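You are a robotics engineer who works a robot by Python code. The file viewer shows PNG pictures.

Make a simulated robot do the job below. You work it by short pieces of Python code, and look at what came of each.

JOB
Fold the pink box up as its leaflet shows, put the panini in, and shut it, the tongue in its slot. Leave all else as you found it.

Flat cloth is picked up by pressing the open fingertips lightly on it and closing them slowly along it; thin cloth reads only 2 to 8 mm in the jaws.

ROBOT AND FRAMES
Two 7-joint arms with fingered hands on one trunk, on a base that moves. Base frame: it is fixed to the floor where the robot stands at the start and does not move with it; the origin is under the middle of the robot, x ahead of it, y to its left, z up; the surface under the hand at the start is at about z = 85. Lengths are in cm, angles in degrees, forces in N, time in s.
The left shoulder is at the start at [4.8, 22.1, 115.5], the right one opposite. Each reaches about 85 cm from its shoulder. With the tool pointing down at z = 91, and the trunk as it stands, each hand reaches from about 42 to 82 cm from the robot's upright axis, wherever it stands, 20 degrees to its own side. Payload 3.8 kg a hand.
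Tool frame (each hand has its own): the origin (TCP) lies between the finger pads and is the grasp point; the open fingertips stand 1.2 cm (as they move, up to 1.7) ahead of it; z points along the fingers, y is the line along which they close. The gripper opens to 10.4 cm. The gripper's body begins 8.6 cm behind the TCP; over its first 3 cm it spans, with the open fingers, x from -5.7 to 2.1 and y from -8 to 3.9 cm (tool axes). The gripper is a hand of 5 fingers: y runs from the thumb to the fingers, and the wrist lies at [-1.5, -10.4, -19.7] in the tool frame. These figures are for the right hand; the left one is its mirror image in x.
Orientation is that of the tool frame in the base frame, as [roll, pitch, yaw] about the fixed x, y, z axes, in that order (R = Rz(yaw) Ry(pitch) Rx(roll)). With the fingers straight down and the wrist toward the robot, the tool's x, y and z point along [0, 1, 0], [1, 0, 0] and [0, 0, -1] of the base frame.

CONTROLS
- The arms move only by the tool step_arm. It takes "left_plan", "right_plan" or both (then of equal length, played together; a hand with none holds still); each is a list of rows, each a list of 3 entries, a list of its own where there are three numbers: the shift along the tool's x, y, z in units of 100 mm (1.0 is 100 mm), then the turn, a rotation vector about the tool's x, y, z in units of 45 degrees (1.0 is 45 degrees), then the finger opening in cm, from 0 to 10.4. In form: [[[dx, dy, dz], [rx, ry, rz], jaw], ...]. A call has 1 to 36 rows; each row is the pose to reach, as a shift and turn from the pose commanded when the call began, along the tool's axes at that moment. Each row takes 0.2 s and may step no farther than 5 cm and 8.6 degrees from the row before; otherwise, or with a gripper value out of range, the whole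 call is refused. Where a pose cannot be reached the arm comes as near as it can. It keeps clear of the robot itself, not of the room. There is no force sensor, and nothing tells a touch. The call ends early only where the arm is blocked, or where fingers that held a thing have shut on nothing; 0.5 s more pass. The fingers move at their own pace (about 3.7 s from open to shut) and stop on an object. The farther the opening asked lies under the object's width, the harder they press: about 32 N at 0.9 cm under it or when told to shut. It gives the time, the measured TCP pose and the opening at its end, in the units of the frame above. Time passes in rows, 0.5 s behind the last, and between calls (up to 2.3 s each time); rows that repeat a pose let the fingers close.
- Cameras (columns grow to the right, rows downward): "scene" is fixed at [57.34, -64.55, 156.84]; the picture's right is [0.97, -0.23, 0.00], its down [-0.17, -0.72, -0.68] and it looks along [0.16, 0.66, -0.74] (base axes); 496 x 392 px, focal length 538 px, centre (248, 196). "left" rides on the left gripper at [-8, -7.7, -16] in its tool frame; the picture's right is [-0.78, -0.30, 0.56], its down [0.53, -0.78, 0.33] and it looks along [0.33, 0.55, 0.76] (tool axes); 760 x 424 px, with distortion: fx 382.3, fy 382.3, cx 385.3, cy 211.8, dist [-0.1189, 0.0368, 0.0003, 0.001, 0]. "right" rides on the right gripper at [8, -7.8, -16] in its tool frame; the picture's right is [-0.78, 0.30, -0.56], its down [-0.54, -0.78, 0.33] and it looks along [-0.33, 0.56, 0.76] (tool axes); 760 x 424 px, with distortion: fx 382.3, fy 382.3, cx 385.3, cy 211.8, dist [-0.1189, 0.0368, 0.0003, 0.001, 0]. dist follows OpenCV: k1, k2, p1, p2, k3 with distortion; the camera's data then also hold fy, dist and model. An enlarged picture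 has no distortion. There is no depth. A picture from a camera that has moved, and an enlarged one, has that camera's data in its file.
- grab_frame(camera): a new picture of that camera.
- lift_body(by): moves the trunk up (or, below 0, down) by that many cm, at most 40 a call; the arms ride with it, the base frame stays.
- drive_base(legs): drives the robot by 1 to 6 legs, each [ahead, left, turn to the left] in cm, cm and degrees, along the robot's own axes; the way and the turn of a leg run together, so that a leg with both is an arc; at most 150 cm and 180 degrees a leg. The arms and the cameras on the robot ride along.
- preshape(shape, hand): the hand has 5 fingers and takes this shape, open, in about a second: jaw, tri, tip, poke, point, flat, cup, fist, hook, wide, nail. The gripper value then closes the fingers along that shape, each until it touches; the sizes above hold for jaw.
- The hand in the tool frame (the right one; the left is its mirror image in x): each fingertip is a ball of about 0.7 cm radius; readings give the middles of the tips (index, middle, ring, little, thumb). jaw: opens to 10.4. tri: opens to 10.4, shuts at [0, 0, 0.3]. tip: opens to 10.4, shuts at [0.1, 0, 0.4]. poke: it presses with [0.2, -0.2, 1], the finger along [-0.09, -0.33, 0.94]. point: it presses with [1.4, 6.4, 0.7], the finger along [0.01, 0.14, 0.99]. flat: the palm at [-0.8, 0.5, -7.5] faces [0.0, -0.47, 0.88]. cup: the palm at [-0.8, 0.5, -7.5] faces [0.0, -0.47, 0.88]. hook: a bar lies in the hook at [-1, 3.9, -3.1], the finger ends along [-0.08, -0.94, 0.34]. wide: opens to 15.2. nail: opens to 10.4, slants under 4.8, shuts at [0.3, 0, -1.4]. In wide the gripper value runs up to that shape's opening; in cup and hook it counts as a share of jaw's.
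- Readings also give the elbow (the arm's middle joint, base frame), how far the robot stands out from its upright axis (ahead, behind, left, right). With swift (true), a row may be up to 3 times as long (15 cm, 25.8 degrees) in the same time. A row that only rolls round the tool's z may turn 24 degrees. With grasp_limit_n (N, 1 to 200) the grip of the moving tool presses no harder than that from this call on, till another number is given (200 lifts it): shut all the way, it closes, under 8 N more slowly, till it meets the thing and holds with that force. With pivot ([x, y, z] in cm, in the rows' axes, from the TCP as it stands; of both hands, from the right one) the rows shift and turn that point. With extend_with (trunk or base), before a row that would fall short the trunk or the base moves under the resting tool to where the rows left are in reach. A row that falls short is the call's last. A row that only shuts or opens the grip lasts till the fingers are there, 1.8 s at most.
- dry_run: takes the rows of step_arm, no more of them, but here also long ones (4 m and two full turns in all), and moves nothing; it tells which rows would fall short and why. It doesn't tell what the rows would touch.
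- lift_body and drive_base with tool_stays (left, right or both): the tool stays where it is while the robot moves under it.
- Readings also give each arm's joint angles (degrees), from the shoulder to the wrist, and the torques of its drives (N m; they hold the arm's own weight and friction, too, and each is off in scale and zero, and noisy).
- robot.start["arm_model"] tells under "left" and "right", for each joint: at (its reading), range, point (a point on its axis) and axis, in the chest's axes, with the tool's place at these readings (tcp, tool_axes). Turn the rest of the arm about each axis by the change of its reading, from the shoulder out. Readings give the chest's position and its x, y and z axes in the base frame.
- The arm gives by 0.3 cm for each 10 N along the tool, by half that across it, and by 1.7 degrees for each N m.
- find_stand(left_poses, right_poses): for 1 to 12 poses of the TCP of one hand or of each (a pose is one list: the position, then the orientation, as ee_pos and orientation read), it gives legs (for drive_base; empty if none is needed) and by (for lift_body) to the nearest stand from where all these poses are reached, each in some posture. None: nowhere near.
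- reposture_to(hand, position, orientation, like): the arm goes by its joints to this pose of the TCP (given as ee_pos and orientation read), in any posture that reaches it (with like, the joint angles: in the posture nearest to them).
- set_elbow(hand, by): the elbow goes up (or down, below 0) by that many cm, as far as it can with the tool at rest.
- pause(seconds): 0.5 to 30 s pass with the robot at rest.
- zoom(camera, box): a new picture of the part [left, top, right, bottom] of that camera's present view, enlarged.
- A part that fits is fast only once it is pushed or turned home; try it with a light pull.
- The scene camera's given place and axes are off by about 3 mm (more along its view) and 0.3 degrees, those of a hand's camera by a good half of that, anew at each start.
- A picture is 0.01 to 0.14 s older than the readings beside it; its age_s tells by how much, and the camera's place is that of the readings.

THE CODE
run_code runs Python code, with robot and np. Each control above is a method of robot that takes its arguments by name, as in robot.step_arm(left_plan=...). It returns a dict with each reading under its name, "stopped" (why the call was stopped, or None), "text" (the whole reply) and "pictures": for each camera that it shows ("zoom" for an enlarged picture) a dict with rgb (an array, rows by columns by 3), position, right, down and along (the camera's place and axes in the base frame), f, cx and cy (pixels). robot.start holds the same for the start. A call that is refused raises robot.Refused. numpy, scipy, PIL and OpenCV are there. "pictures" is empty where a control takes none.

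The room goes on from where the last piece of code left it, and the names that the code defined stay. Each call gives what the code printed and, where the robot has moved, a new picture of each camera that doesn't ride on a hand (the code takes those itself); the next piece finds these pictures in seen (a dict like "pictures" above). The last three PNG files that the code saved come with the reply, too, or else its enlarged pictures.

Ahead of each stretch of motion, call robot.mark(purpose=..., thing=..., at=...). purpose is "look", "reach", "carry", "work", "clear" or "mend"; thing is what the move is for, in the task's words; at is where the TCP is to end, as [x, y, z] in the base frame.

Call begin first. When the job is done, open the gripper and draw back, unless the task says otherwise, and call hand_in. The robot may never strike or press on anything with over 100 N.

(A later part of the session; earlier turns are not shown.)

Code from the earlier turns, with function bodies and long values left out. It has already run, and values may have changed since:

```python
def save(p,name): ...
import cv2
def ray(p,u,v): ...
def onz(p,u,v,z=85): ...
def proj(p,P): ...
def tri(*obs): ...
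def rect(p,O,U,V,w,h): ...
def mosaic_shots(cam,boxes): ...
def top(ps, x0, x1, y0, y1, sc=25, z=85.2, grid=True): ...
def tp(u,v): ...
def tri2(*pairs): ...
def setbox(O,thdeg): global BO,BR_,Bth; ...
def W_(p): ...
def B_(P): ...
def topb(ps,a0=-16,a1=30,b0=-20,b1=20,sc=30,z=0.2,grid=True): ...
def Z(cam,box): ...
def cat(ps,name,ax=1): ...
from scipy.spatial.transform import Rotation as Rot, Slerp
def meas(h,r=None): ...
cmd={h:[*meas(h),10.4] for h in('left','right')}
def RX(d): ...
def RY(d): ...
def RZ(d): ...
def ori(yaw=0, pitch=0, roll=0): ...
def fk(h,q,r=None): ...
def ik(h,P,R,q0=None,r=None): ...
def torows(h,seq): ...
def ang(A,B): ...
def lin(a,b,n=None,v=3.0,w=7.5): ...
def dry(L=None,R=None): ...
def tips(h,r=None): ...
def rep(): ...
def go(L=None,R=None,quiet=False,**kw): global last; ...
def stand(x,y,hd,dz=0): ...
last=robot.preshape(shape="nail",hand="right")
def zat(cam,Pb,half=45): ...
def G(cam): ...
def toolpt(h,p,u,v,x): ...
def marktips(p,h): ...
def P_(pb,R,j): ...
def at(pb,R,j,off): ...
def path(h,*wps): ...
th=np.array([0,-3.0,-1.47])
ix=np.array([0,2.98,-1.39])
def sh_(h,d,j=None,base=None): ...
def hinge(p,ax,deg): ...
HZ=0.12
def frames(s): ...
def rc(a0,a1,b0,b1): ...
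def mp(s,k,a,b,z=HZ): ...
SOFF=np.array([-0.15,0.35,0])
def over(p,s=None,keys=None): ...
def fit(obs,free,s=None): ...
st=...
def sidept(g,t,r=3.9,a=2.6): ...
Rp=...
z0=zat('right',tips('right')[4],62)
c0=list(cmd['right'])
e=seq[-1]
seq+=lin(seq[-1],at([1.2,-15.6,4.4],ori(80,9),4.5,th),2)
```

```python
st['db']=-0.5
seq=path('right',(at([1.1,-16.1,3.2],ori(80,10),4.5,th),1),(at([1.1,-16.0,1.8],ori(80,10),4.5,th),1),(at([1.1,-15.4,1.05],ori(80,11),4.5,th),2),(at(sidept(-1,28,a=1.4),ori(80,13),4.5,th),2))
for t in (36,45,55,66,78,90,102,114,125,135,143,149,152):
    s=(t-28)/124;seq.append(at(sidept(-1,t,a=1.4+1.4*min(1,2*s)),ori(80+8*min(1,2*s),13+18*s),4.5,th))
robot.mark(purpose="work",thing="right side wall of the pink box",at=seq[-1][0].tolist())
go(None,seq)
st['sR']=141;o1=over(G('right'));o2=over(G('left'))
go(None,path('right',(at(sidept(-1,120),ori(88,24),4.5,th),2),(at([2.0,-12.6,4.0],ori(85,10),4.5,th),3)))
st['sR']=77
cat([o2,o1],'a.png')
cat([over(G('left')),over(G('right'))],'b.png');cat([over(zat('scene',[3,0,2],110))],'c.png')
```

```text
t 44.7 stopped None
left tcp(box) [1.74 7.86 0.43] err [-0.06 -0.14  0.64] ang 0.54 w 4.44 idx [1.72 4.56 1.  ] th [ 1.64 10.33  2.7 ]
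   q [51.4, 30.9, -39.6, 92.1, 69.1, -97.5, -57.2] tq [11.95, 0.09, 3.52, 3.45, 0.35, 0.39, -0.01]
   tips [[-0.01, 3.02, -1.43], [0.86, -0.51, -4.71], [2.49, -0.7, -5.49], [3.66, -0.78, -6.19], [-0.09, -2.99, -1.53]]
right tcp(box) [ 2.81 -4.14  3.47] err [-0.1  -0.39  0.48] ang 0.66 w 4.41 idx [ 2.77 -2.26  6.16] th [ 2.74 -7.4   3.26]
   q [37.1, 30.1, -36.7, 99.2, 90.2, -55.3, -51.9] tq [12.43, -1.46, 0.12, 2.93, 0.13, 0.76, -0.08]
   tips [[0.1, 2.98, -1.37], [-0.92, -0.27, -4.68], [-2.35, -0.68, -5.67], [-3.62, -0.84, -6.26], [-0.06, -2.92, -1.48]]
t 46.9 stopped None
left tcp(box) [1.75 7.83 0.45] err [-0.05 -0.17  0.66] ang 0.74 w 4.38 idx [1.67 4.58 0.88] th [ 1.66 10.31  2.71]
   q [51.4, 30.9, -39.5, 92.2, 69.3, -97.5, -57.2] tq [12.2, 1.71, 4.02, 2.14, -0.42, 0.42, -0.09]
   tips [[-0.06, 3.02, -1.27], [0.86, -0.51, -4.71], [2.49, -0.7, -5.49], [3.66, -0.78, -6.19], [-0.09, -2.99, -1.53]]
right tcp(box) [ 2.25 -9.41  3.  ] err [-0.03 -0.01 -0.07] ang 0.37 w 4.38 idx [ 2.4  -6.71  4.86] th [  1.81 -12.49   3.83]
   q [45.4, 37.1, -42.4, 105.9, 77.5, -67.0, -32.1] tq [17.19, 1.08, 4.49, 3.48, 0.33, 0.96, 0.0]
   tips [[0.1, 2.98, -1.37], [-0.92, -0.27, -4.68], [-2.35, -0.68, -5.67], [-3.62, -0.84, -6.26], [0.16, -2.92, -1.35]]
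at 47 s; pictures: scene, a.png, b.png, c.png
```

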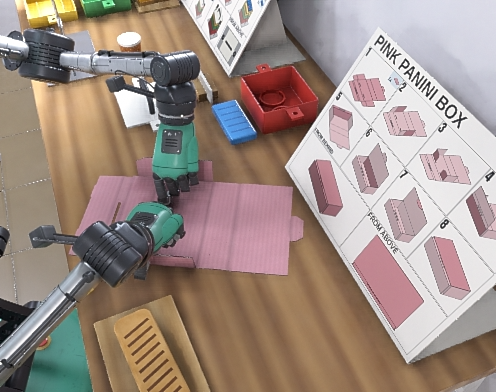

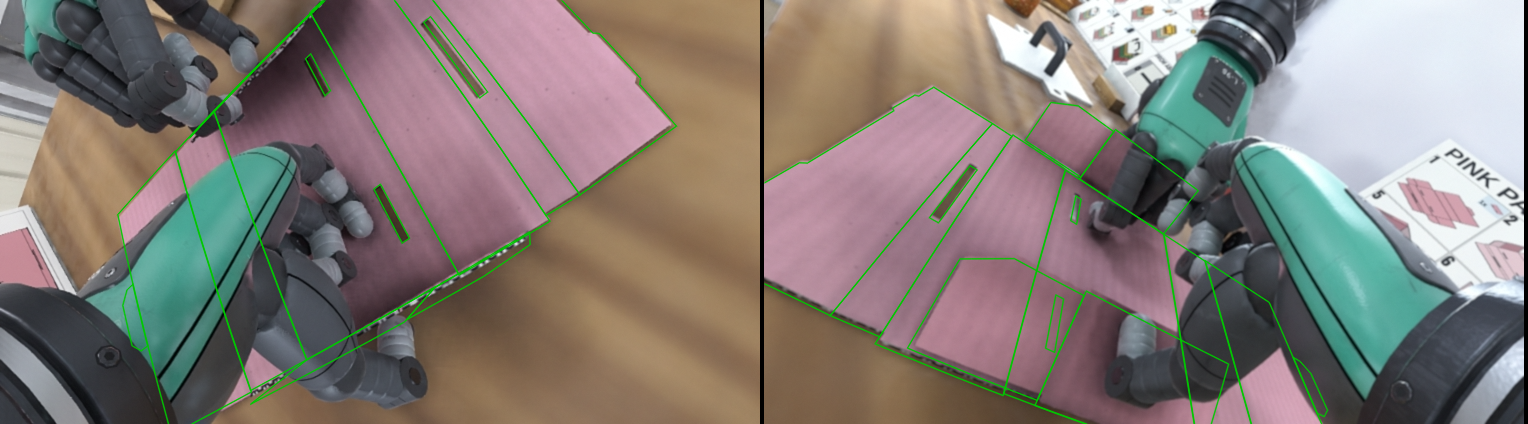

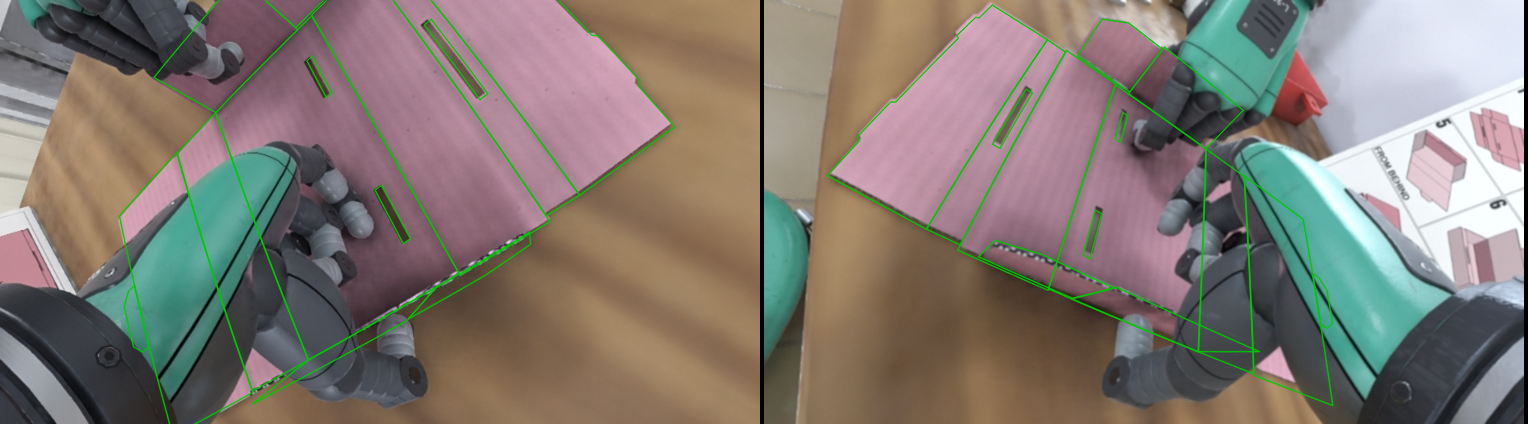

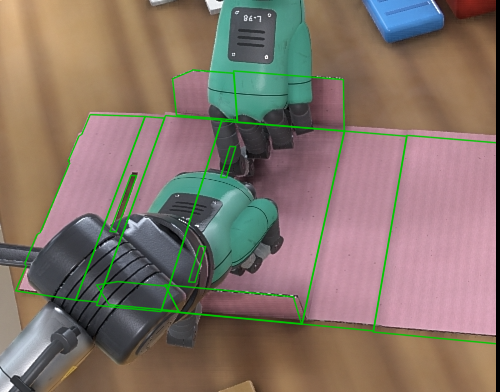

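```python
tho=np.array([0,-5.92,0.23])
def earpt(k,e,rho=3.7,h=1.6):
    g=1 if k=='L' else -1;s=dict(st);s['e'+k]=e;s['s'+k]=77+0.6*0.45*max(e,0)*(h/rho)*np.cos(np.radians(e))
    return mp(s,'e'+k,-rho,g*(9.62+h),HZ-0.9)
for e in (0,45,90,120,140): print(e,earpt('R',e).round(2))
seq=path('right',(at(earpt('R',-12)+[0,0,0.6],ori(62,28),10.4,tho),10))
es=(0,12,25,38,51,64,77,90,102,113,123,132,139)
for e in es: seq.append(at(earpt('R',e),ori(58-53*e/139,28),10.4,tho))
print(dry(None,seq))
robot.mark(purpose="work",thing="right ear of the pink box",at=seq[-1][0].tolist())
go(None,seq)
st['eR']=139;st['sR']=65
cat([over(G('left')),over(G('right'))],'b.png');cat([over(zat('scene',[3,0,2],110))],'c.png')
```

```text
0 [ -3.69 -11.38   1.48]
45 [-3.26 -8.44  2.02]
90 [-0.91 -6.88  2.51]
120 [ 1.06 -7.23  2.87]
140 [ 2.25 -8.03  2.89]
every row is in reach
right fingertips at the last pose, as now bent (base frame): [[61.6, -11.7, 93.6], [57.0, -11.5, 94.9], [55.9, -12.8, 95.6], [55.2, -13.8, 96.0], [56.4, -10.4, 90.8]]
t 51.9 stopped None
left tcp(box) [1.77 7.83 0.38] err [-0.03 -0.16  0.59] ang 0.83 w 4.61 idx [1.66 4.57 0.95] th [ 1.71 10.41  2.58]
   q [51.4, 30.9, -39.6, 92.3, 69.2, -97.6, -57.1] tq [12.33, 2.09, 4.56, 2.28, -0.47, 0.42, -0.1]
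   tips [[-0.09, 3.0, -1.41], [0.86, -0.51, -4.71], [2.49, -0.7, -5.49], [3.66, -0.78, -6.19], [-0.06, -3.06, -1.45]]
right tcp(box) [ 7.35 -7.49  6.04] err [0.06 0.04 0.17] ang 0.37 w 9.53 idx [12.66 -7.04  8.66] th [ 2.59 -7.83  3.16]
   q [26.4, 12.3, -44.9, 118.4, -26.5, -79.5, 48.6] tq [13.37, -2.32, 1.59, 4.36, -0.62, 0.9, 0.02]
   tips [[0.02, 5.93, 0.2], [-0.92, -0.27, -4.68], [-2.35, -0.68, -5.67], [-3.62, -0.84, -6.26], [0.04, -5.57, 0.29]]
at 53 s; pictures: scene, b.png, c.png
```

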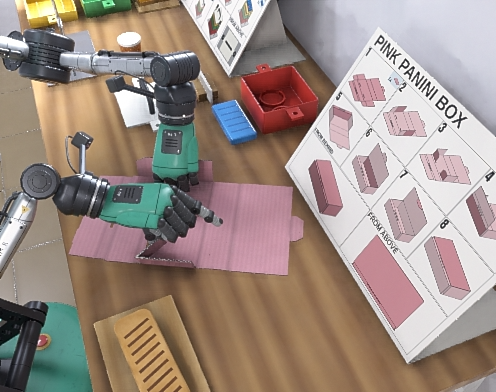

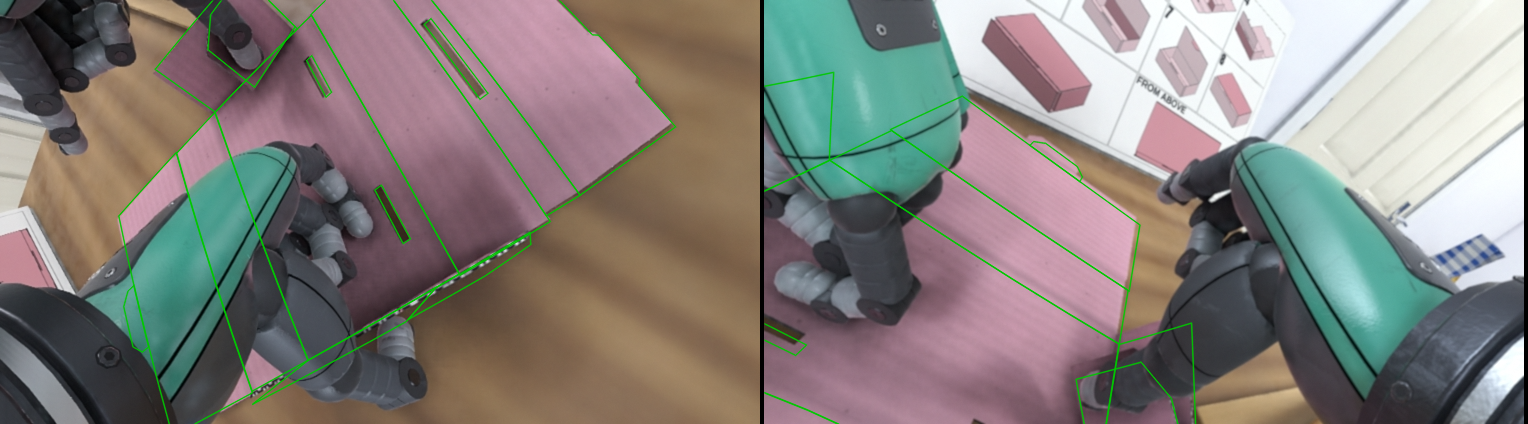

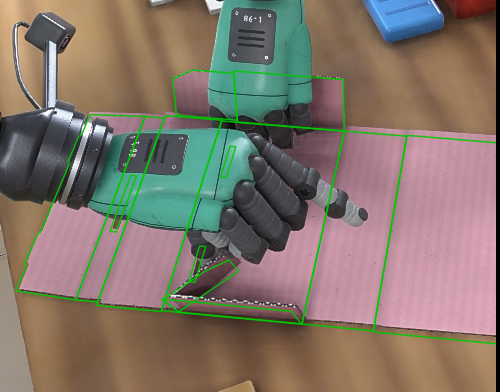

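```python
za=zat('scene',[3,-9,3],45);zl=zat('left',[3,-8,2],110)
st['eR']=133;st['sR']=73
cat([za,over(za)],'a.png');cat([zl,over(zl)],'b.png')
```

```text
at 53 s; pictures: a.png, b.png
```

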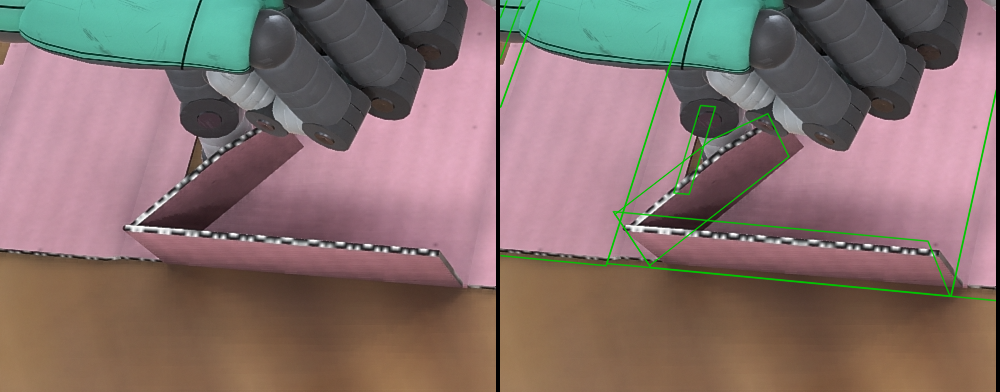

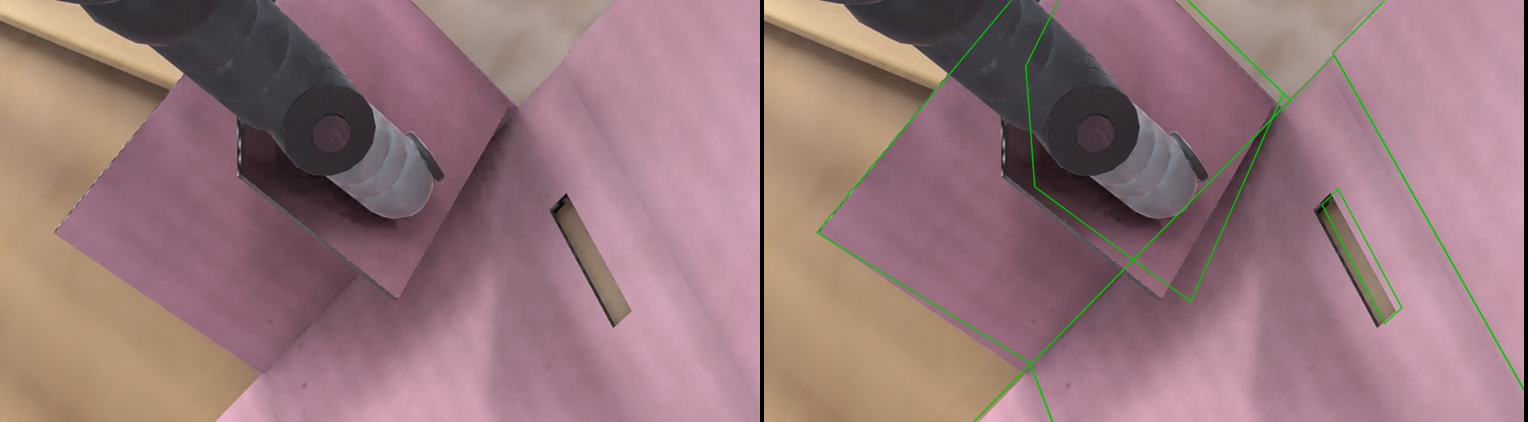

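```python
from scipy.interpolate import CubicSpline, PchipInterpolator
from scipy.spatial.transform import RotationSpline
def spath(h,*wps,start=None):
    # smooth path through (pose, rows) waypoints
    ps=[start or cmd[h]]+[w[0] for w in wps];ts=np.cumsum([0]+[w[1] for w in wps])
    f=PchipInterpolator(ts,np.array([np.r_[p[0],p[2]] for p in ps]));sl=Slerp(ts,Rot.from_matrix([p[1] for p in ps]))
    return [[f(t)[:3],sl(t).as_matrix(),float(np.clip(f(t)[3],0,10.4))] for t in range(1,ts[-1]+1)]
def chk(h,seq):
    s=[cmd[h]]+seq
    print(h,len(seq),'max step',round(max(np.linalg.norm(a[0]-b[0]) for a,b in zip(s,s[1:])),2),'max turn',round(max(ang(a[1],b[1]) for a,b in zip(s,s[1:])),2))
robot.mark(purpose="reach",thing="base of the pink box, to hold it",at=at([3.3,-6.2,0.4],ori(88,-15),4.5,ix)[0].tolist())
Rp=spath('right',(at([0.2,-6.7,3.3],ori(16,28),10.4,tho),2),(at([-2.2,-7.6,5.2],ori(30,24),10.4,tho),2),(P_([2,-7.5,7.5],ori(52,12),4.5),4),(at([3.3,-7.0,4.6],ori(86,-12),4.5,ix),6),(at([3.3,-6.8,2.0],ori(88,-15),4.5,ix),2),(at([3.3,-6.2,0.4],ori(88,-15),4.5,ix),3))
chk('right',Rp)
go(None,Rp)
st['eR']=77;st['sR']=77
cat([over(G('left')),over(G('right'))],'b.png');cat([over(zat('scene',[3,0,2],110))],'c.png')
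```

```text
right 19 max step 1.76 max turn 7.28
t 56.8 stopped None
left tcp(box) [1.75 7.82 0.42] err [-0.05 -0.18  0.63] ang 0.83 w 4.52 idx [1.66 4.55 0.99] th [ 1.68 10.39  2.62]
   q [51.4, 30.9, -39.5, 92.2, 69.2, -97.5, -57.1] tq [12.25, 1.96, 3.7, 2.53, -0.24, 0.2, 0.02]
   tips [[-0.09, 3.0, -1.41], [0.86, -0.51, -4.71], [2.49, -0.7, -5.49], [3.66, -0.78, -6.19], [-0.06, -3.06, -1.45]]
right tcp(box) [ 3.03 -9.36  0.11] err [-0.16  0.08  0.28] ang 0.33 w 4.3 idx [ 2.95 -6.38  0.9 ] th [  2.85 -11.84   2.34]
   q [54.0, 22.7, -48.4, 94.4, 60.5, -89.7, -28.3] tq [15.45, -0.19, 2.82, 3.0, 0.13, 0.52, 0.0]
   tips [[0.19, 2.68, -1.52], [-0.92, -0.27, -4.68], [-2.54, -0.65, -5.49], [-3.71, -0.79, -6.25], [0.09, -2.97, -1.53]]
at 57 s; pictures: scene, b.png, c.png
```

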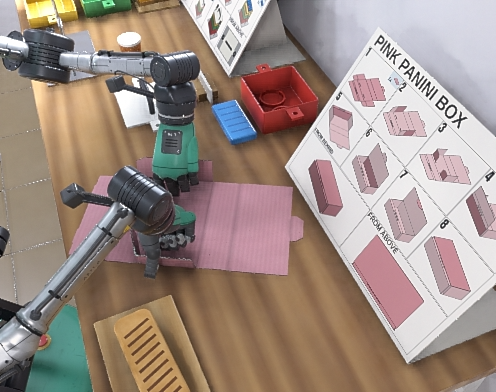

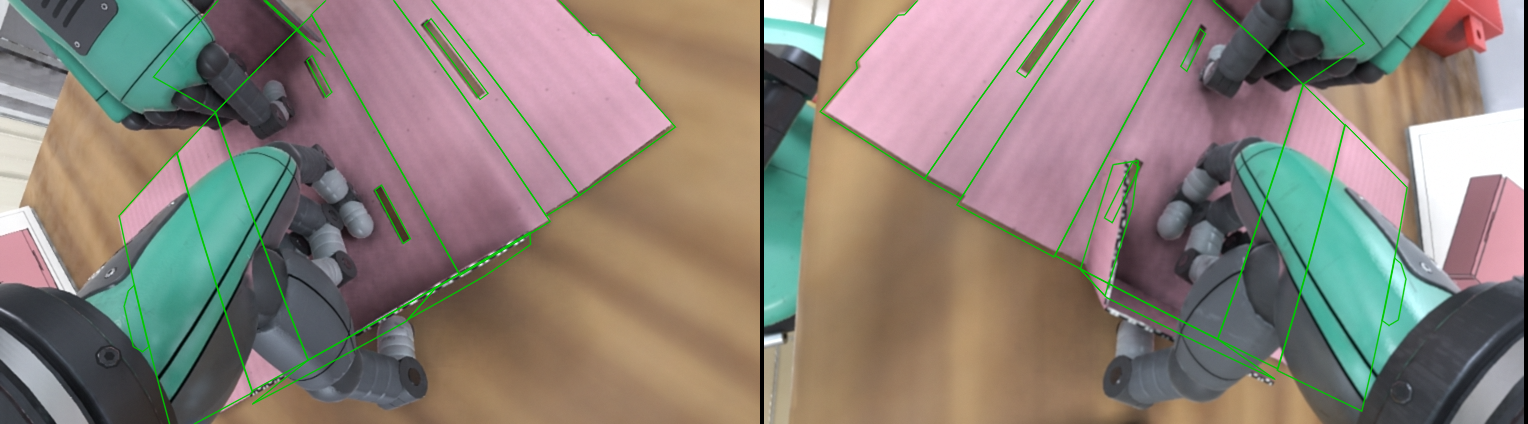

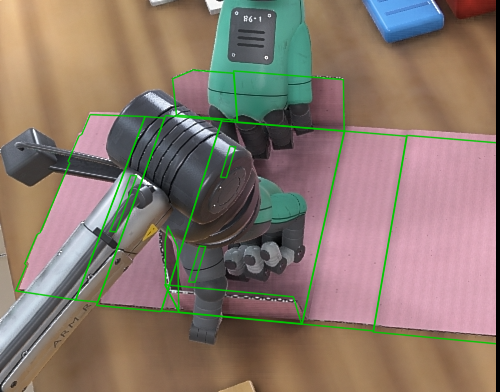

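```python
zz=Z('scene',[0,0,130,103]);im=zz['rgb'].copy()
for z in (85,90,95,100,105,110):
    u,v=proj(zz,[42.5,44.8,z]);cv2.drawMarker(im,(int(u),int(v)),(255,0,0),cv2.MARKER_CROSS,10,1)
cat([im],'a.png')
print(last['left_elbow'],last['stands out'])
seq=path('left',(sh_('left',[0,0.4,1.0]),1),(at(earpt('L',-12)+[0,0,0.6],ori(-62,28),10.4,tho),9))
for e in es: seq.append(at(earpt('L',e),ori(-58+53*e/139,28),10.4,tho))
chk('left',seq);print(dry(seq))
q=last['left_joint angles']
for p in seq[::3]+[seq[-1]]:
    q,e,el=ik('left',p[0],p[1],q);print(q,e,el)
```

```text
[40.12, 31.35, 98.32] [56.4, 38.9, 43.4, 39.0]
left 23 max step 1.08 max turn 5.75
every row is in reach
left fingertips at the last pose, as now bent (base frame): [[66.1, 1.0, 93.6], [62.4, 3.8, 94.9], [62.5, 5.5, 95.4], [62.6, 6.7, 96.0], [61.2, 3.3, 90.8]]
[ 52.  31. -40.  92.  69. -98. -57.] 0.0 [40. 31. 99.]
[ 42.  35. -28.  99.  76. -90. -53.] 0.0 [37. 34. 97.]
[ 29.  36. -16. 106.  82. -80. -51.] 0.0 [33. 36. 94.]
[ 15.  33.  -4. 112.  87. -71. -51.] 0.0 [27. 36. 92.]
[  9.  29.  -4. 121.  71. -62. -37.] 0.0 [24. 35. 90.]
[  7.  21.  -7. 126.  47. -60. -21.] 0.0 [23. 31. 88.]
[  8.  11.  -9. 126.  24. -60.  -9.] 0.0 [22. 27. 87.]
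[ 10.   5. -10. 125.   9. -61.  -2.] 0.0 [22. 23. 87.]
[ 10.   4. -10. 124.   5. -61.  -0.] 0.0 [23. 23. 87.]
at 57 s; pictures: scene, a.png
```

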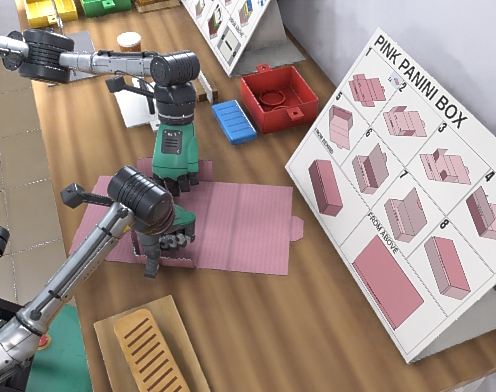

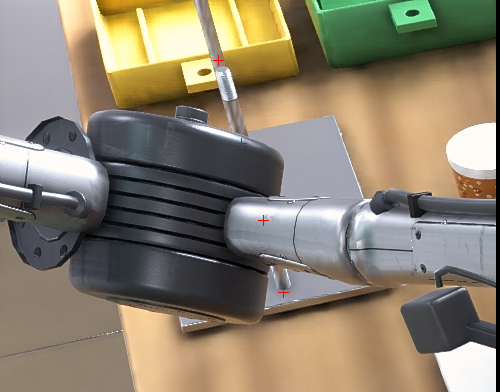

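```python
robot.mark(purpose="work",thing="left ear of the pink box",at=seq[-1][0].tolist())
go(seq,path('right',(sh_('right',[0,0,-0.12]),1)))
print(last['left_elbow'],last['right_elbow'])
st['eL']=139;st['sL']=70;st['eR']=80;st['sR']=74
cat([over(G('left')),over(G('right'))],'b.png');cat([over(zat('scene',[3,0,2],110)),over(zat('right',[2,7,3],110))],'c.png')
```

```text
t 61.9 stopped None
left tcp(box) [7.19 6.36 5.95] err [-0.01 -0.2   0.08] ang 0.14 w 8.58 idx [12.39  5.93  8.46] th [2.4  6.66 3.29]
   q [12.1, 13.0, -14.6, 124.3, 5.8, -60.3, 10.0] tq [10.45, 0.61, 3.18, 8.11, -0.04, 0.89, -0.04]
   tips [[0.02, 5.79, 0.22], [0.86, -0.51, -4.71], [2.49, -0.7, -5.49], [3.66, -0.78, -6.19], [-0.11, -5.49, 0.1]]
right tcp(box) [ 3.07 -9.37  0.35] err [-0.12  0.07  0.64] ang 0.93 w 4.49 idx [ 3.15 -6.08  0.91] th [  2.88 -11.87   2.56]
   q [53.9, 22.8, -48.1, 94.6, 60.8, -89.4, -28.5] tq [12.69, -0.67, 1.05, 1.97, -0.12, 0.62, -0.02]
   tips [[0.03, 3.05, -1.34], [-0.92, -0.27, -4.68], [-2.54, -0.65, -5.49], [-3.71, -0.79, -6.25], [0.09, -2.97, -1.53]]
[24.22, 26.82, 87.18] [28.15, -34.36, 97.91]
at 63 s; pictures: scene, b.png, c.png
```

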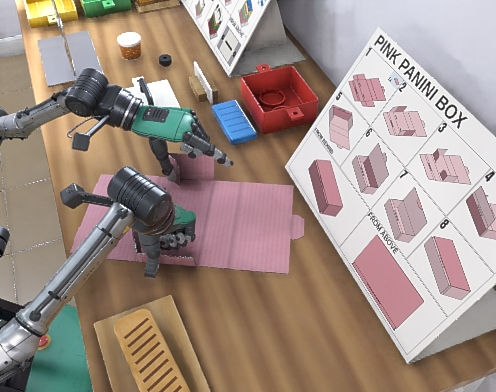

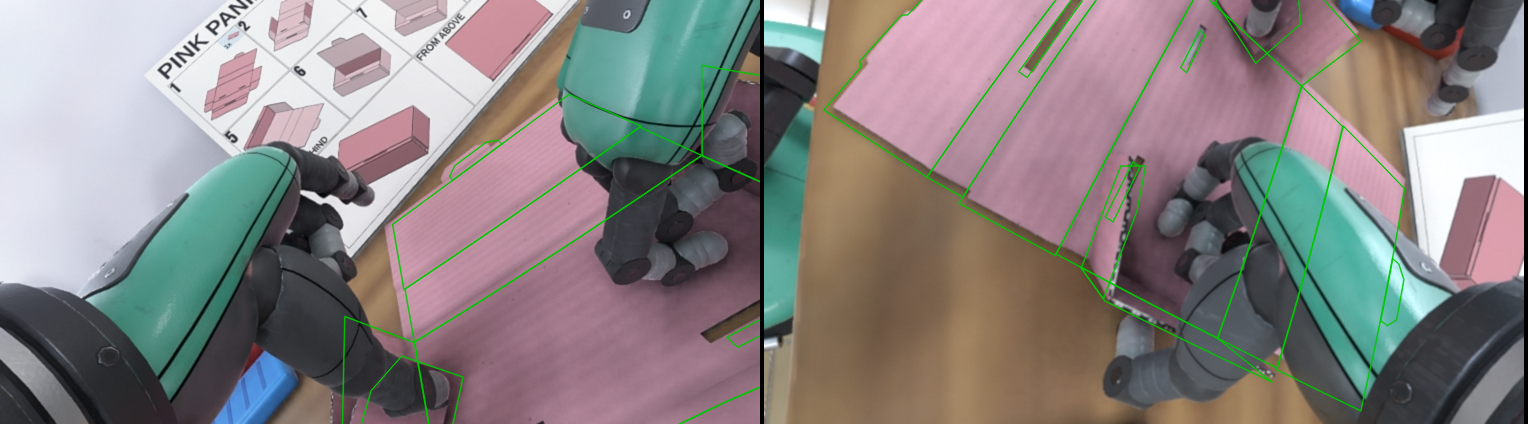

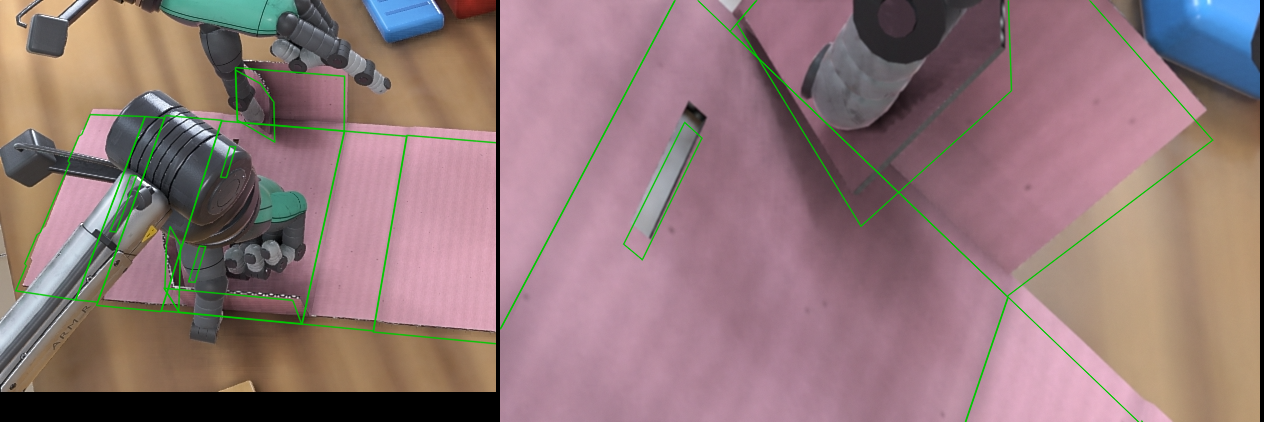

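```python
for h,b0,yw in(('left',1,-8),('right',-2,10)):
    ps=[P_([-5,b0,9],ori(yw,15),4.5),at([-13.6,b0,0.6],ori(yw,7),4.5,th),at([-6.5,b0,8],ori(yw,15),4.5,th),at([-10,b0,3.5],ori(yw,40),4.5,[0,-3,0.3]),at([-5,b0,3.5],ori(yw,48),4.5,[0,-3,0.3]),P_([-0.5,b0,1.8],ori(0,0),2)]
    q=last[h+'_joint angles']
    for p in ps:
        q,e,el=ik(h,p[0],p[1],q);print(h,q,e,el)
    print(dry(ps,None) if h=='left' else dry([P_([7,10,8],ori(-80,-10),4.5)]*len(ps),ps))
```

```text
left [ 10.  11. -23. 144.   2. -91.  13.] 0.41 [23. 26. 87.]
left [ -7.  18. -26. 144.  -3. -81.  16.] 0.25 [15. 31. 88.]
left [ 10.  12. -24. 141.   1. -87.  14.] 0.0 [23. 26. 87.]
left [-29.  10. -20. 144. -13. -29.   9.] 2.07 [ 4. 29. 91.]
left [-23.  10. -18. 139. -12. -23.  10.] 0.0 [ 7. 29. 89.]
left [ 12.  -9. -18. 124. -13. -94.   3.] 0.0 [22. 16. 87.]
left hand would fall short: row 1, 2, 4, 5 (row 1: joint 4 at its end (1 is at the shoulder); short by 1.1 cm and 1.0 degrees; another posture of the arm reaches the last pose; with extend_with the robot looks for a place from which the rows are in reach)
left fingertips at the last pose, as now bent (base frame): [[60.6, -2.7, 86.6], [55.1, 0.3, 91.5], [55.4, 1.9, 92.3], [55.7, 3.0, 93.0], [49.5, 1.3, 86.7]]
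right [  38.    7.  -60.  127.  -15. -108.   53.] 0.0 [ 25. -26.  91.]
right [  28.   10.  -67.  124.  -17. -104.   60.] 0.0 [ 20. -26.  89.]
right [  38.    8.  -59.  123.  -14. -104.   54.] 0.0 [ 24. -26.  91.]
right [ 35.  18. -83. 127. -47. -97.  71.] 0.0 [ 21. -30.  90.]
right [ 39.  21. -83. 122. -50. -90.  77.] 0.0 [ 22. -31.  91.]
right [  39.    4.  -53.  109.   -5. -106.   59.] 0.0 [ 26. -24.  91.]
every row is in reach
left fingertips at the last pose, as now bent (base frame): [[64.3, -0.4, 91.8], [66.1, 4.6, 97.7], [67.7, 4.5, 98.6], [68.8, 4.3, 99.3], [66.3, 11.0, 94.0]]
right fingertips at the last pose, as now bent (base frame): [[57.0, -4.4, 88.3], [53.6, -4.2, 91.6], [52.7, -5.6, 92.4], [52.2, -6.6, 93.1], [51.4, -2.3, 88.4]]
at 65 s; pictures: scene
```

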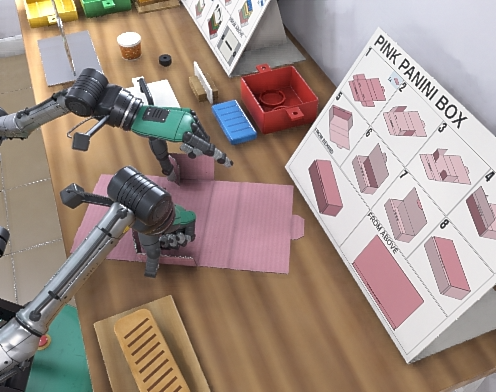

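```python
ixo=np.array([0.03,5.8,0.22]);RH=ori(-78,-8,-22)
Lp=spath('left',(at([0.2,5.8,3.3],ori(-16,28),10.4,tho),2),(at([-2.2,6.8,5.4],ori(-28,24),10.4,tho),2),(P_([3.2,7,8],ori(-48,12,-8),10.4),4),(at([5.9,1.8,4.8],RH,10.4,ixo),6),(at([5.9,1.8,1.6],RH,10.4,ixo),2),(at([5.9,1.8,0.45],RH,10.4,ixo),3))
Rp=[cmd['right']]*3+spath('right',(sh_('right',[0,-0.6,2.2]),1),(P_([2.5,-9.6,6.5],ori(80,-10),4.5),2),(P_([-4,-6,7],ori(48,0),4.5),5),(at([-13.8,-1,1.7],ori(8,7),4.5,th),7))
chk('left',Lp);chk('right',Rp)
Rp=Rp+[Rp[-1]]*(len(Lp)-len(Rp))
print(dry(Lp,Rp))
```

```text
left 19 max step 1.86 max turn 7.06
right 18 max step 2.82 max turn 6.7
every row is in reach
left fingertips at the last pose, as now bent (base frame): [[61.4, -2.1, 85.5], [65.1, 2.8, 90.5], [67.0, 2.8, 90.7], [68.2, 2.6, 90.9], [63.6, 9.3, 87.2]]
right fingertips at the last pose, as now bent (base frame): [[47.9, 0.9, 87.4], [44.1, 0.7, 90.3], [43.3, -0.7, 91.0], [42.9, -1.9, 91.7], [42.1, 2.2, 86.8]]
at 67 s; pictures: scene
```

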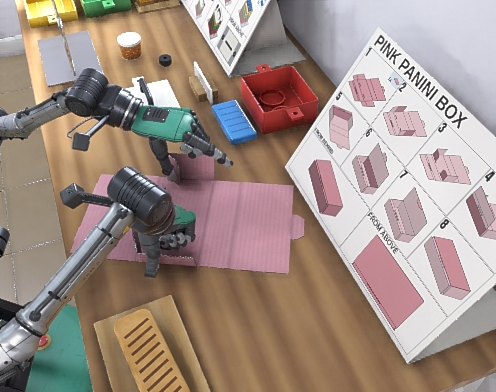

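```python
robot.mark(purpose="reach",thing="front wall of the pink box",at=Rp[-1][0].tolist())
go(Lp,Rp)
print(last['left_elbow'],last['right_elbow'])
st.update(eL=79,sL=75,eR=80,sR=74)
za=zat('scene',[6,0,2],120);Lq=G('left');Rq=G('right')
cat([over(Lq),over(Rq)],'b.png');cat([za,over(za)],'c.png');cat([Lq,Rq],'a.png')
```

```text
t 71.3 stopped None
left tcp(box) [5.1  7.47 1.81] err [0.04 0.01 0.4 ] ang 0.58 w 9.05 idx [5.82 1.71 0.96] th [ 4.06 13.36  2.43]
   q [64.6, 20.8, -41.2, 58.9, 81.7, -103.2, -52.6] tq [17.18, 0.46, 5.33, 4.51, 0.3, 0.35, -0.05]
   tips [[-0.13, 5.86, 0.22], [0.86, -0.51, -4.71], [2.49, -0.7, -5.49], [3.66, -0.78, -6.19], [-0.05, -6.01, 0.13]]
right tcp(box) [-10.74  -0.54   0.66] err [-0.06  0.02  0.05] ang 0.14 w 4.49 idx [-7.9  -0.12  2.36] th [-13.85  -0.88   1.82]
   q [35.9, 9.0, -71.3, 122.5, -12.8, -108.7, 67.2] tq [11.77, -3.72, 2.56, 4.33, -0.5, 0.47, -0.03]
   tips [[0.03, 3.05, -1.34], [-0.92, -0.27, -4.68], [-2.54, -0.65, -5.49], [-3.53, -0.78, -6.24], [0.09, -2.97, -1.53]]
[44.21, 25.5, 101.87] [23.09, -25.74, 89.91]
at 72 s; pictures: scene, b.png, c.png, a.png
```

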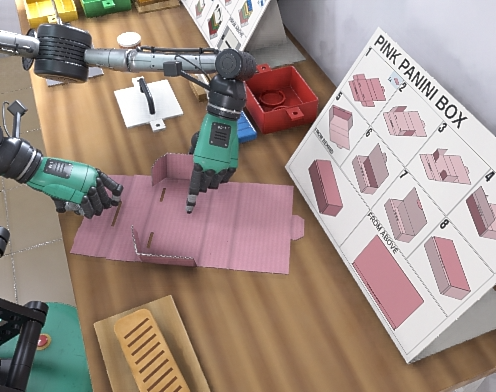

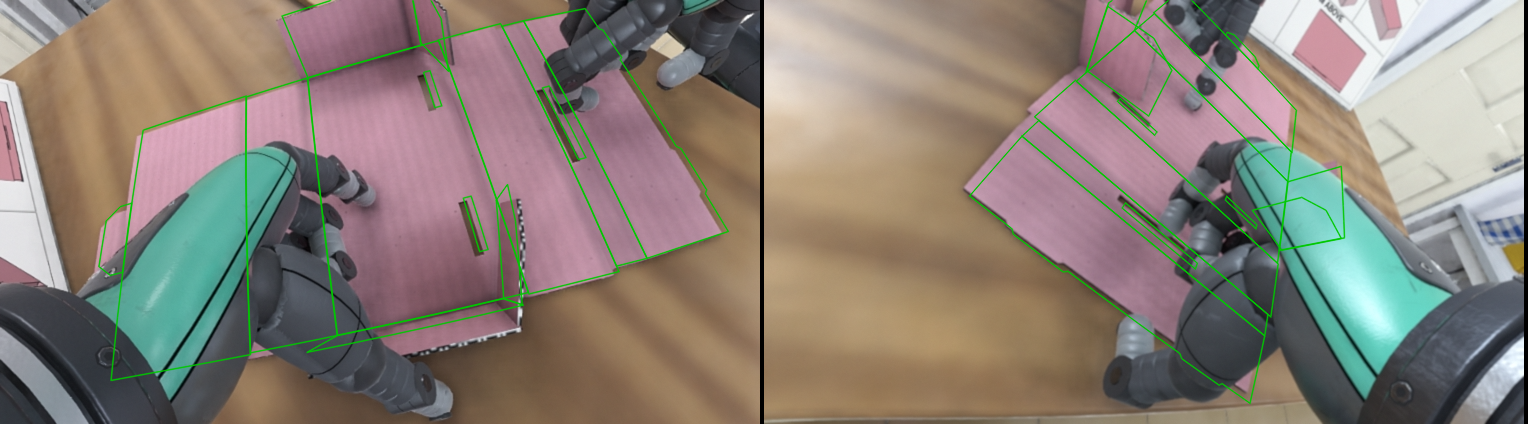

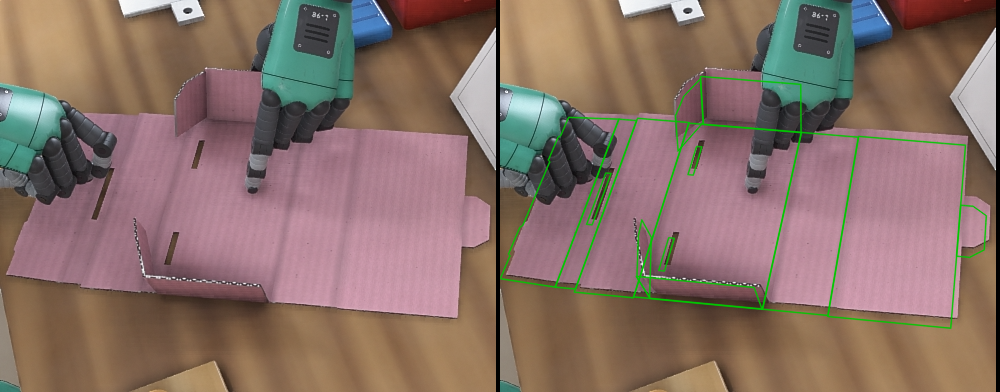

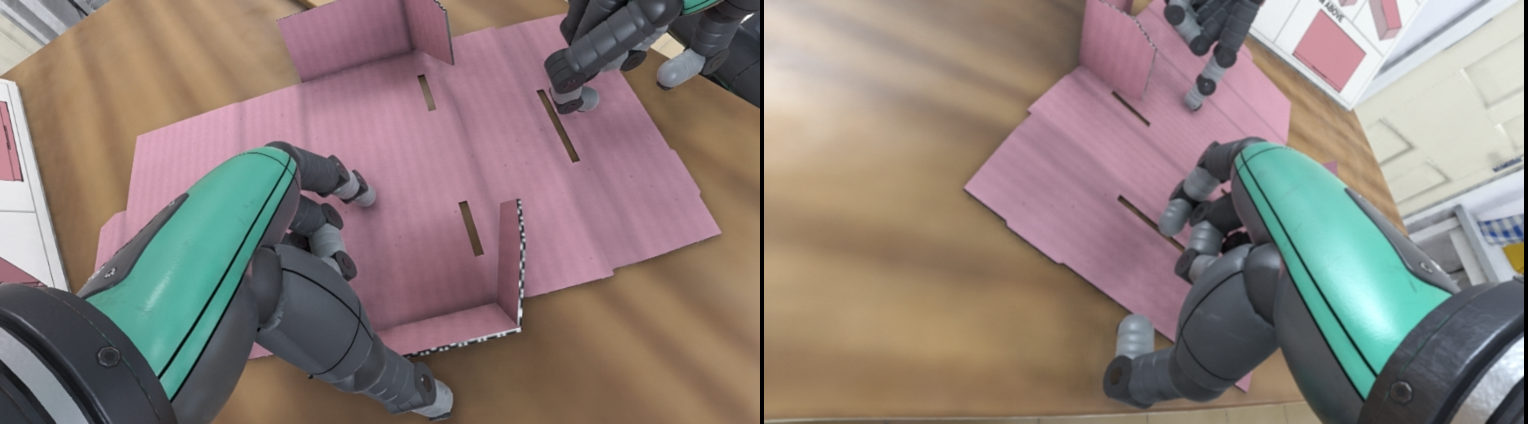

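```python
st=fit([(za,(466,136),'h5',23.65,9.72),(za,(458,318),'h5',23.65,-9.72),(za,(7,274),'h3',-12.35,-9.1),(za,(206,69),'sL',0,14.52),(za,(174,98),'eL',-5.13,13.32),(za,(176,137),'eL',-5.13,9.82),(za,(145,277),'sR',0,-14.52),(za,(262,286),'sR',8.92,-14.52),(za,(134,219),'eR',-5.13,-13.32),
 (Lq,(719,233),'h3',-12.35,9.1),(Lq,(521,331),'sL',0,14.52),(Lq,(519,199),'eL',-5.13,13.32),(Lq,(277,20),'sR',8.92,-14.52),(Lq,(453,64),'eR',-5.13,-9.82),(Lq,(137,136),'h5',23.65,-9.72),
 (Rq,(964-764,187),'h3',-12.35,9.1),(Rq,(1143-764,104),'eL',-5.13,9.82)],['da','db','dth','sL','sR','eL','eR'])
zr=zat('right',[-12.3,2,0],110)
cat([over(zr),topb([zr],-16,-8,-4,8,sc=50)],'a.png')
```

```text
{'da': 0.35, 'db': -0.11, 'dth': 1.14, 'sL': 66.51, 'sR': 69.29, 'eL': 72.62, 'eR': 69.47} [ 0.21  0.27 -0.02  0.2   0.01  0.22 -0.05  0.07  0.07  0.25  0.02  0.15
 -0.12  0.04 -0.04  0.09  0.05  0.08  0.4   0.2   0.15  0.13  0.19  0.17
 -0.17  0.06  0.09  0.11 -0.08  0.23  0.24  0.07  0.05 -0.08]
at 74 s; pictures: a.png
```

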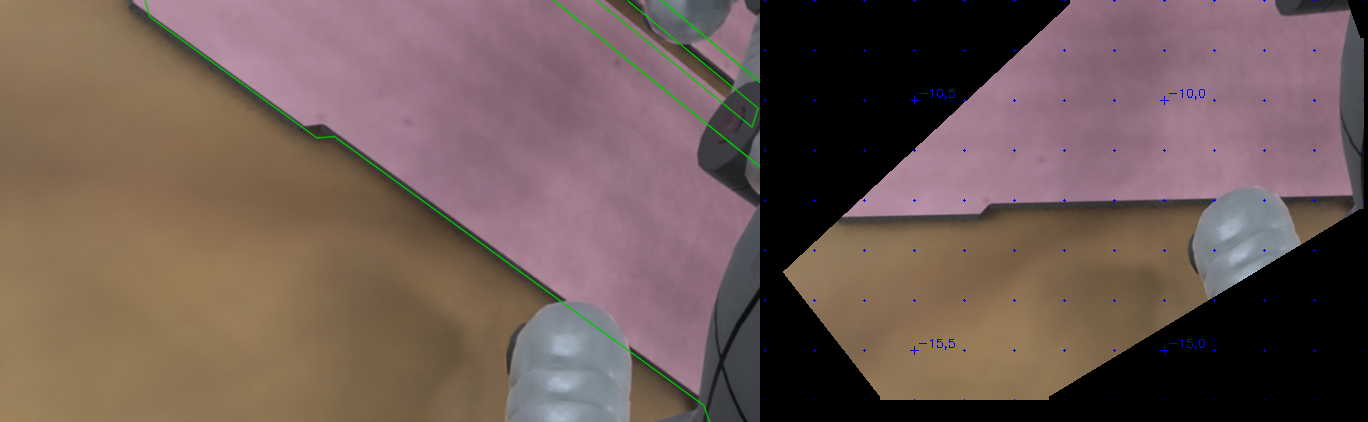

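```python
def rebase():
    global SOFF
    setbox(W_([st['da'],st['db'],0]),Bth+st['dth']);st.update(da=0,db=0,dth=0)
rebase()
def chain(h1,h2,h3,d=4.6,off=0,b=0):
    s=dict(st);s.update(h1=h1,h2=h2,h3=h3);return mp(s,'h3',-7.75-d,b,HZ-off)
robot.mark(purpose="work",thing="front wall of the pink box",at=W_([-7.5,0,6]).tolist())
RF=ori(7,7);b0=-0.7
go(path('left',(sh_('left',[0,0,-0.08]),1)),path('right',(at([-13.65,b0,1.0],RF,4.5,th),1),(at([-13.6,b0,0.55],RF,4.5,th),2),(at([-12.62,b0,0.55],RF,4.5,th),4)))
cat([zat('right',tips('right')[4],62),zat('left',tips('right')[4],62)],'a.png')
```

```text
t 75.8 stopped None
left tcp(box) [4.9  7.29 1.77] err [ 0.04 -0.19  0.44] ang 1.23 w 8.97 idx [5.49 2.25 0.78] th [ 4.04 13.07  2.36]
   q [64.5, 20.7, -40.9, 58.9, 81.9, -102.8, -52.7] tq [14.42, 2.66, 2.83, 3.53, -0.77, -0.32, -0.07]
   tips [[0.05, 5.15, 0.44], [0.86, -0.51, -4.71], [2.49, -0.7, -5.49], [3.66, -0.78, -6.19], [-0.01, -5.87, 0.07]]
right tcp(box) [-9.72 -0.22 -0.22] err [-0.23  0.1   0.32] ang 0.32 w 4.68 idx [-6.87  0.16  1.47] th [-13.    -0.57   0.75]
   q [35.8, 9.8, -69.9, 120.6, -11.5, -105.7, 66.8] tq [12.08, -1.6, 3.34, 2.64, -1.08, 0.74, 0.01]
   tips [[0.03, 3.05, -1.34], [-0.92, -0.27, -4.68], [-2.54, -0.65, -5.49], [-3.53, -0.78, -6.24], [0.05, -3.16, -1.35]]
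at 76 s; pictures: scene, a.png
```

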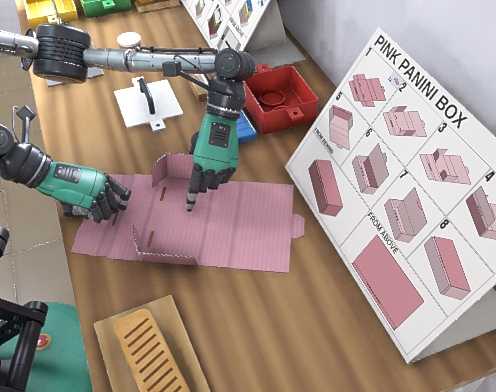

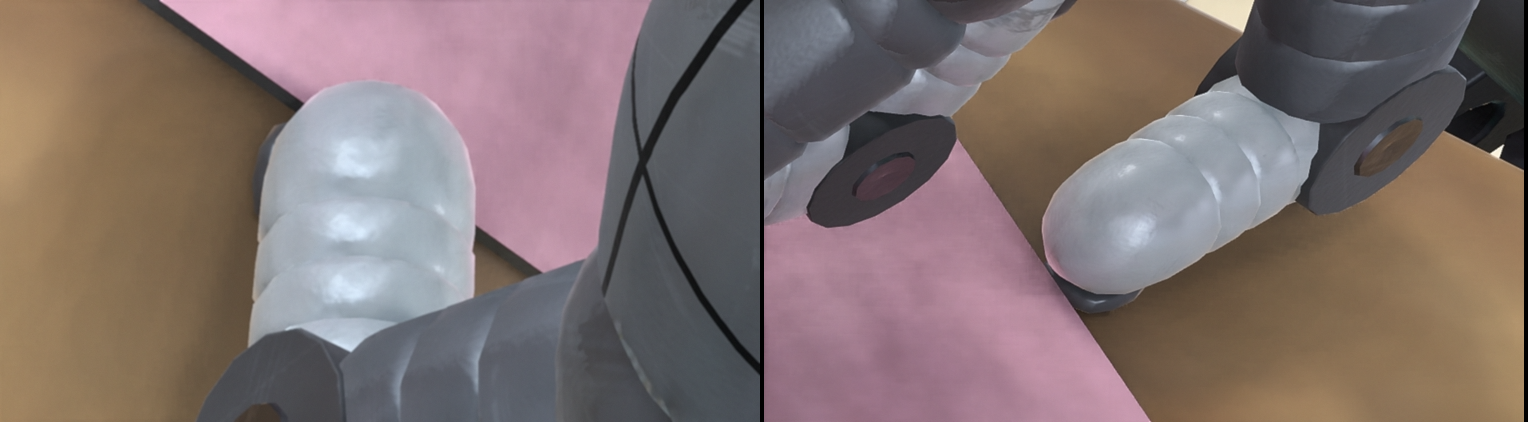

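```python
c0=list(cmd['right']);e0=chain(0,0,0);seq=[]
for t in (1.2,2.5,4.2,6.2,8.5,11,13.5,16,18.5,21):
    d=chain(t,0.8*t,0.65*t)-e0;seq.append(sh_('right',d+[0,0,0.15*min(1,t/2.5)],base=c0))
go(None,seq)
st.update(h1=20,h2=19,h3=15)
za=zat('scene',[0,0,2],100);Lq=G('left');Rq=G('right')
cat([over(Lq),over(Rq)],'b.png');cat([za,over(za)],'c.png')
```

```text
t 80.6 stopped None
left tcp(box) [4.85 7.41 1.74] err [-0.01 -0.06  0.41] ang 1.25 w 8.99 idx [5.32 2.64 0.77] th [ 3.99 13.19  2.33]
   q [64.5, 20.8, -40.9, 58.9, 82.0, -102.9, -52.8] tq [14.51, 0.96, 2.0, 2.25, -0.65, -0.04, -0.07]
   tips [[-0.04, 4.87, 0.48], [0.86, -0.51, -4.71], [2.49, -0.7, -5.49], [3.66, -0.78, -6.19], [-0.01, -5.87, 0.07]]
right tcp(box) [-7.27 -0.36  5.97] err [-0.18 -0.04  0.05] ang 0.14 w 4.49 idx [-4.43  0.01  7.67] th [-10.39  -0.61   7.1 ]
   q [41.9, 6.0, -63.5, 121.7, -6.5, -112.1, 61.2] tq [14.09, -3.69, 3.06, 3.16, -0.81, 0.62, 0.0]
   tips [[0.03, 3.05, -1.34], [-0.92, -0.27, -4.68], [-2.54, -0.65, -5.49], [-3.53, -0.78, -6.24], [0.12, -2.97, -1.5]]
at 81 s; pictures: scene, b.png, c.png
```

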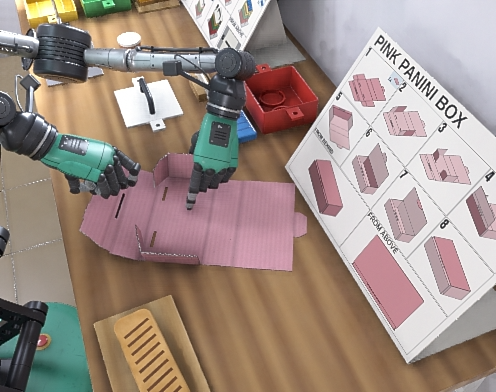

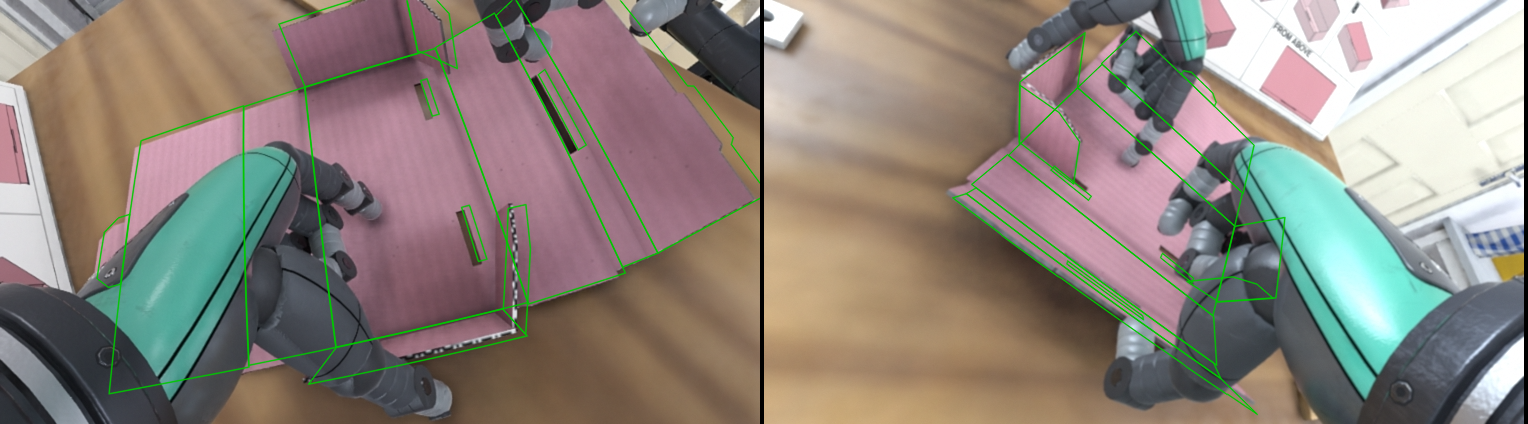

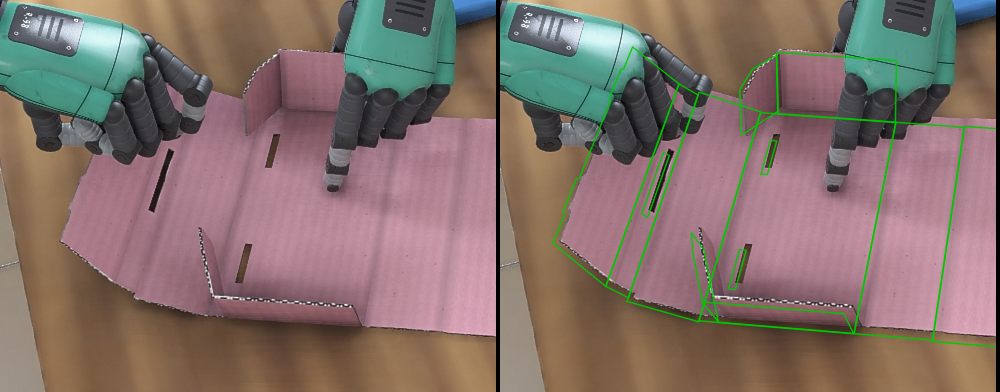

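```python
st.update(da=0.35,db=0.35,dth=0.5)
go(None,spath('right',(at([-11.8,-0.8,6.9],ori(7,11),4.5,th),1),(at([-13.2,-0.9,5.0],ori(7,16),4.5,th),2),(at([-13.1,-1.0,2.0],ori(7,20),4.5,th),2)))
st.update(h1=11,h2=10,h3=8)
za=zat('scene',[0,0,2],100);Lq=G('left');Rq=G('right')
cat([over(Lq),over(Rq)],'b.png');cat([za,over(za)],'c.png')
```

```text
t 85.1 stopped None
left tcp(box) [4.8  7.44 1.73] err [-0.06 -0.04  0.4 ] ang 1.18 w 8.74 idx [5.39 2.6  0.74] th [ 3.96 13.22  2.32]
   q [64.5, 20.7, -40.9, 58.7, 82.0, -103.0, -52.9] tq [14.6, 0.63, 2.5, 3.2, -0.67, 0.29, -0.03]
   tips [[0.09, 4.95, 0.45], [0.86, -0.51, -4.71], [2.49, -0.7, -5.49], [3.66, -0.78, -6.19], [-0.01, -5.87, 0.07]]
right tcp(box) [-9.76 -0.63  1.74] err [ 0.04 -0.04  0.1 ] ang 0.2 w 4.49 idx [-7.38 -0.32  4.04] th [-13.16  -0.92   2.1 ]
   q [38.9, 13.3, -79.2, 124.5, -23.5, -105.2, 72.2] tq [11.14, -3.75, 2.79, 4.12, -0.67, 0.41, 0.01]
   tips [[0.03, 3.05, -1.34], [-0.92, -0.27, -4.68], [-2.54, -0.65, -5.49], [-3.53, -0.78, -6.24], [0.13, -3.08, -1.5]]
at 85 s; pictures: scene, b.png, c.png
```

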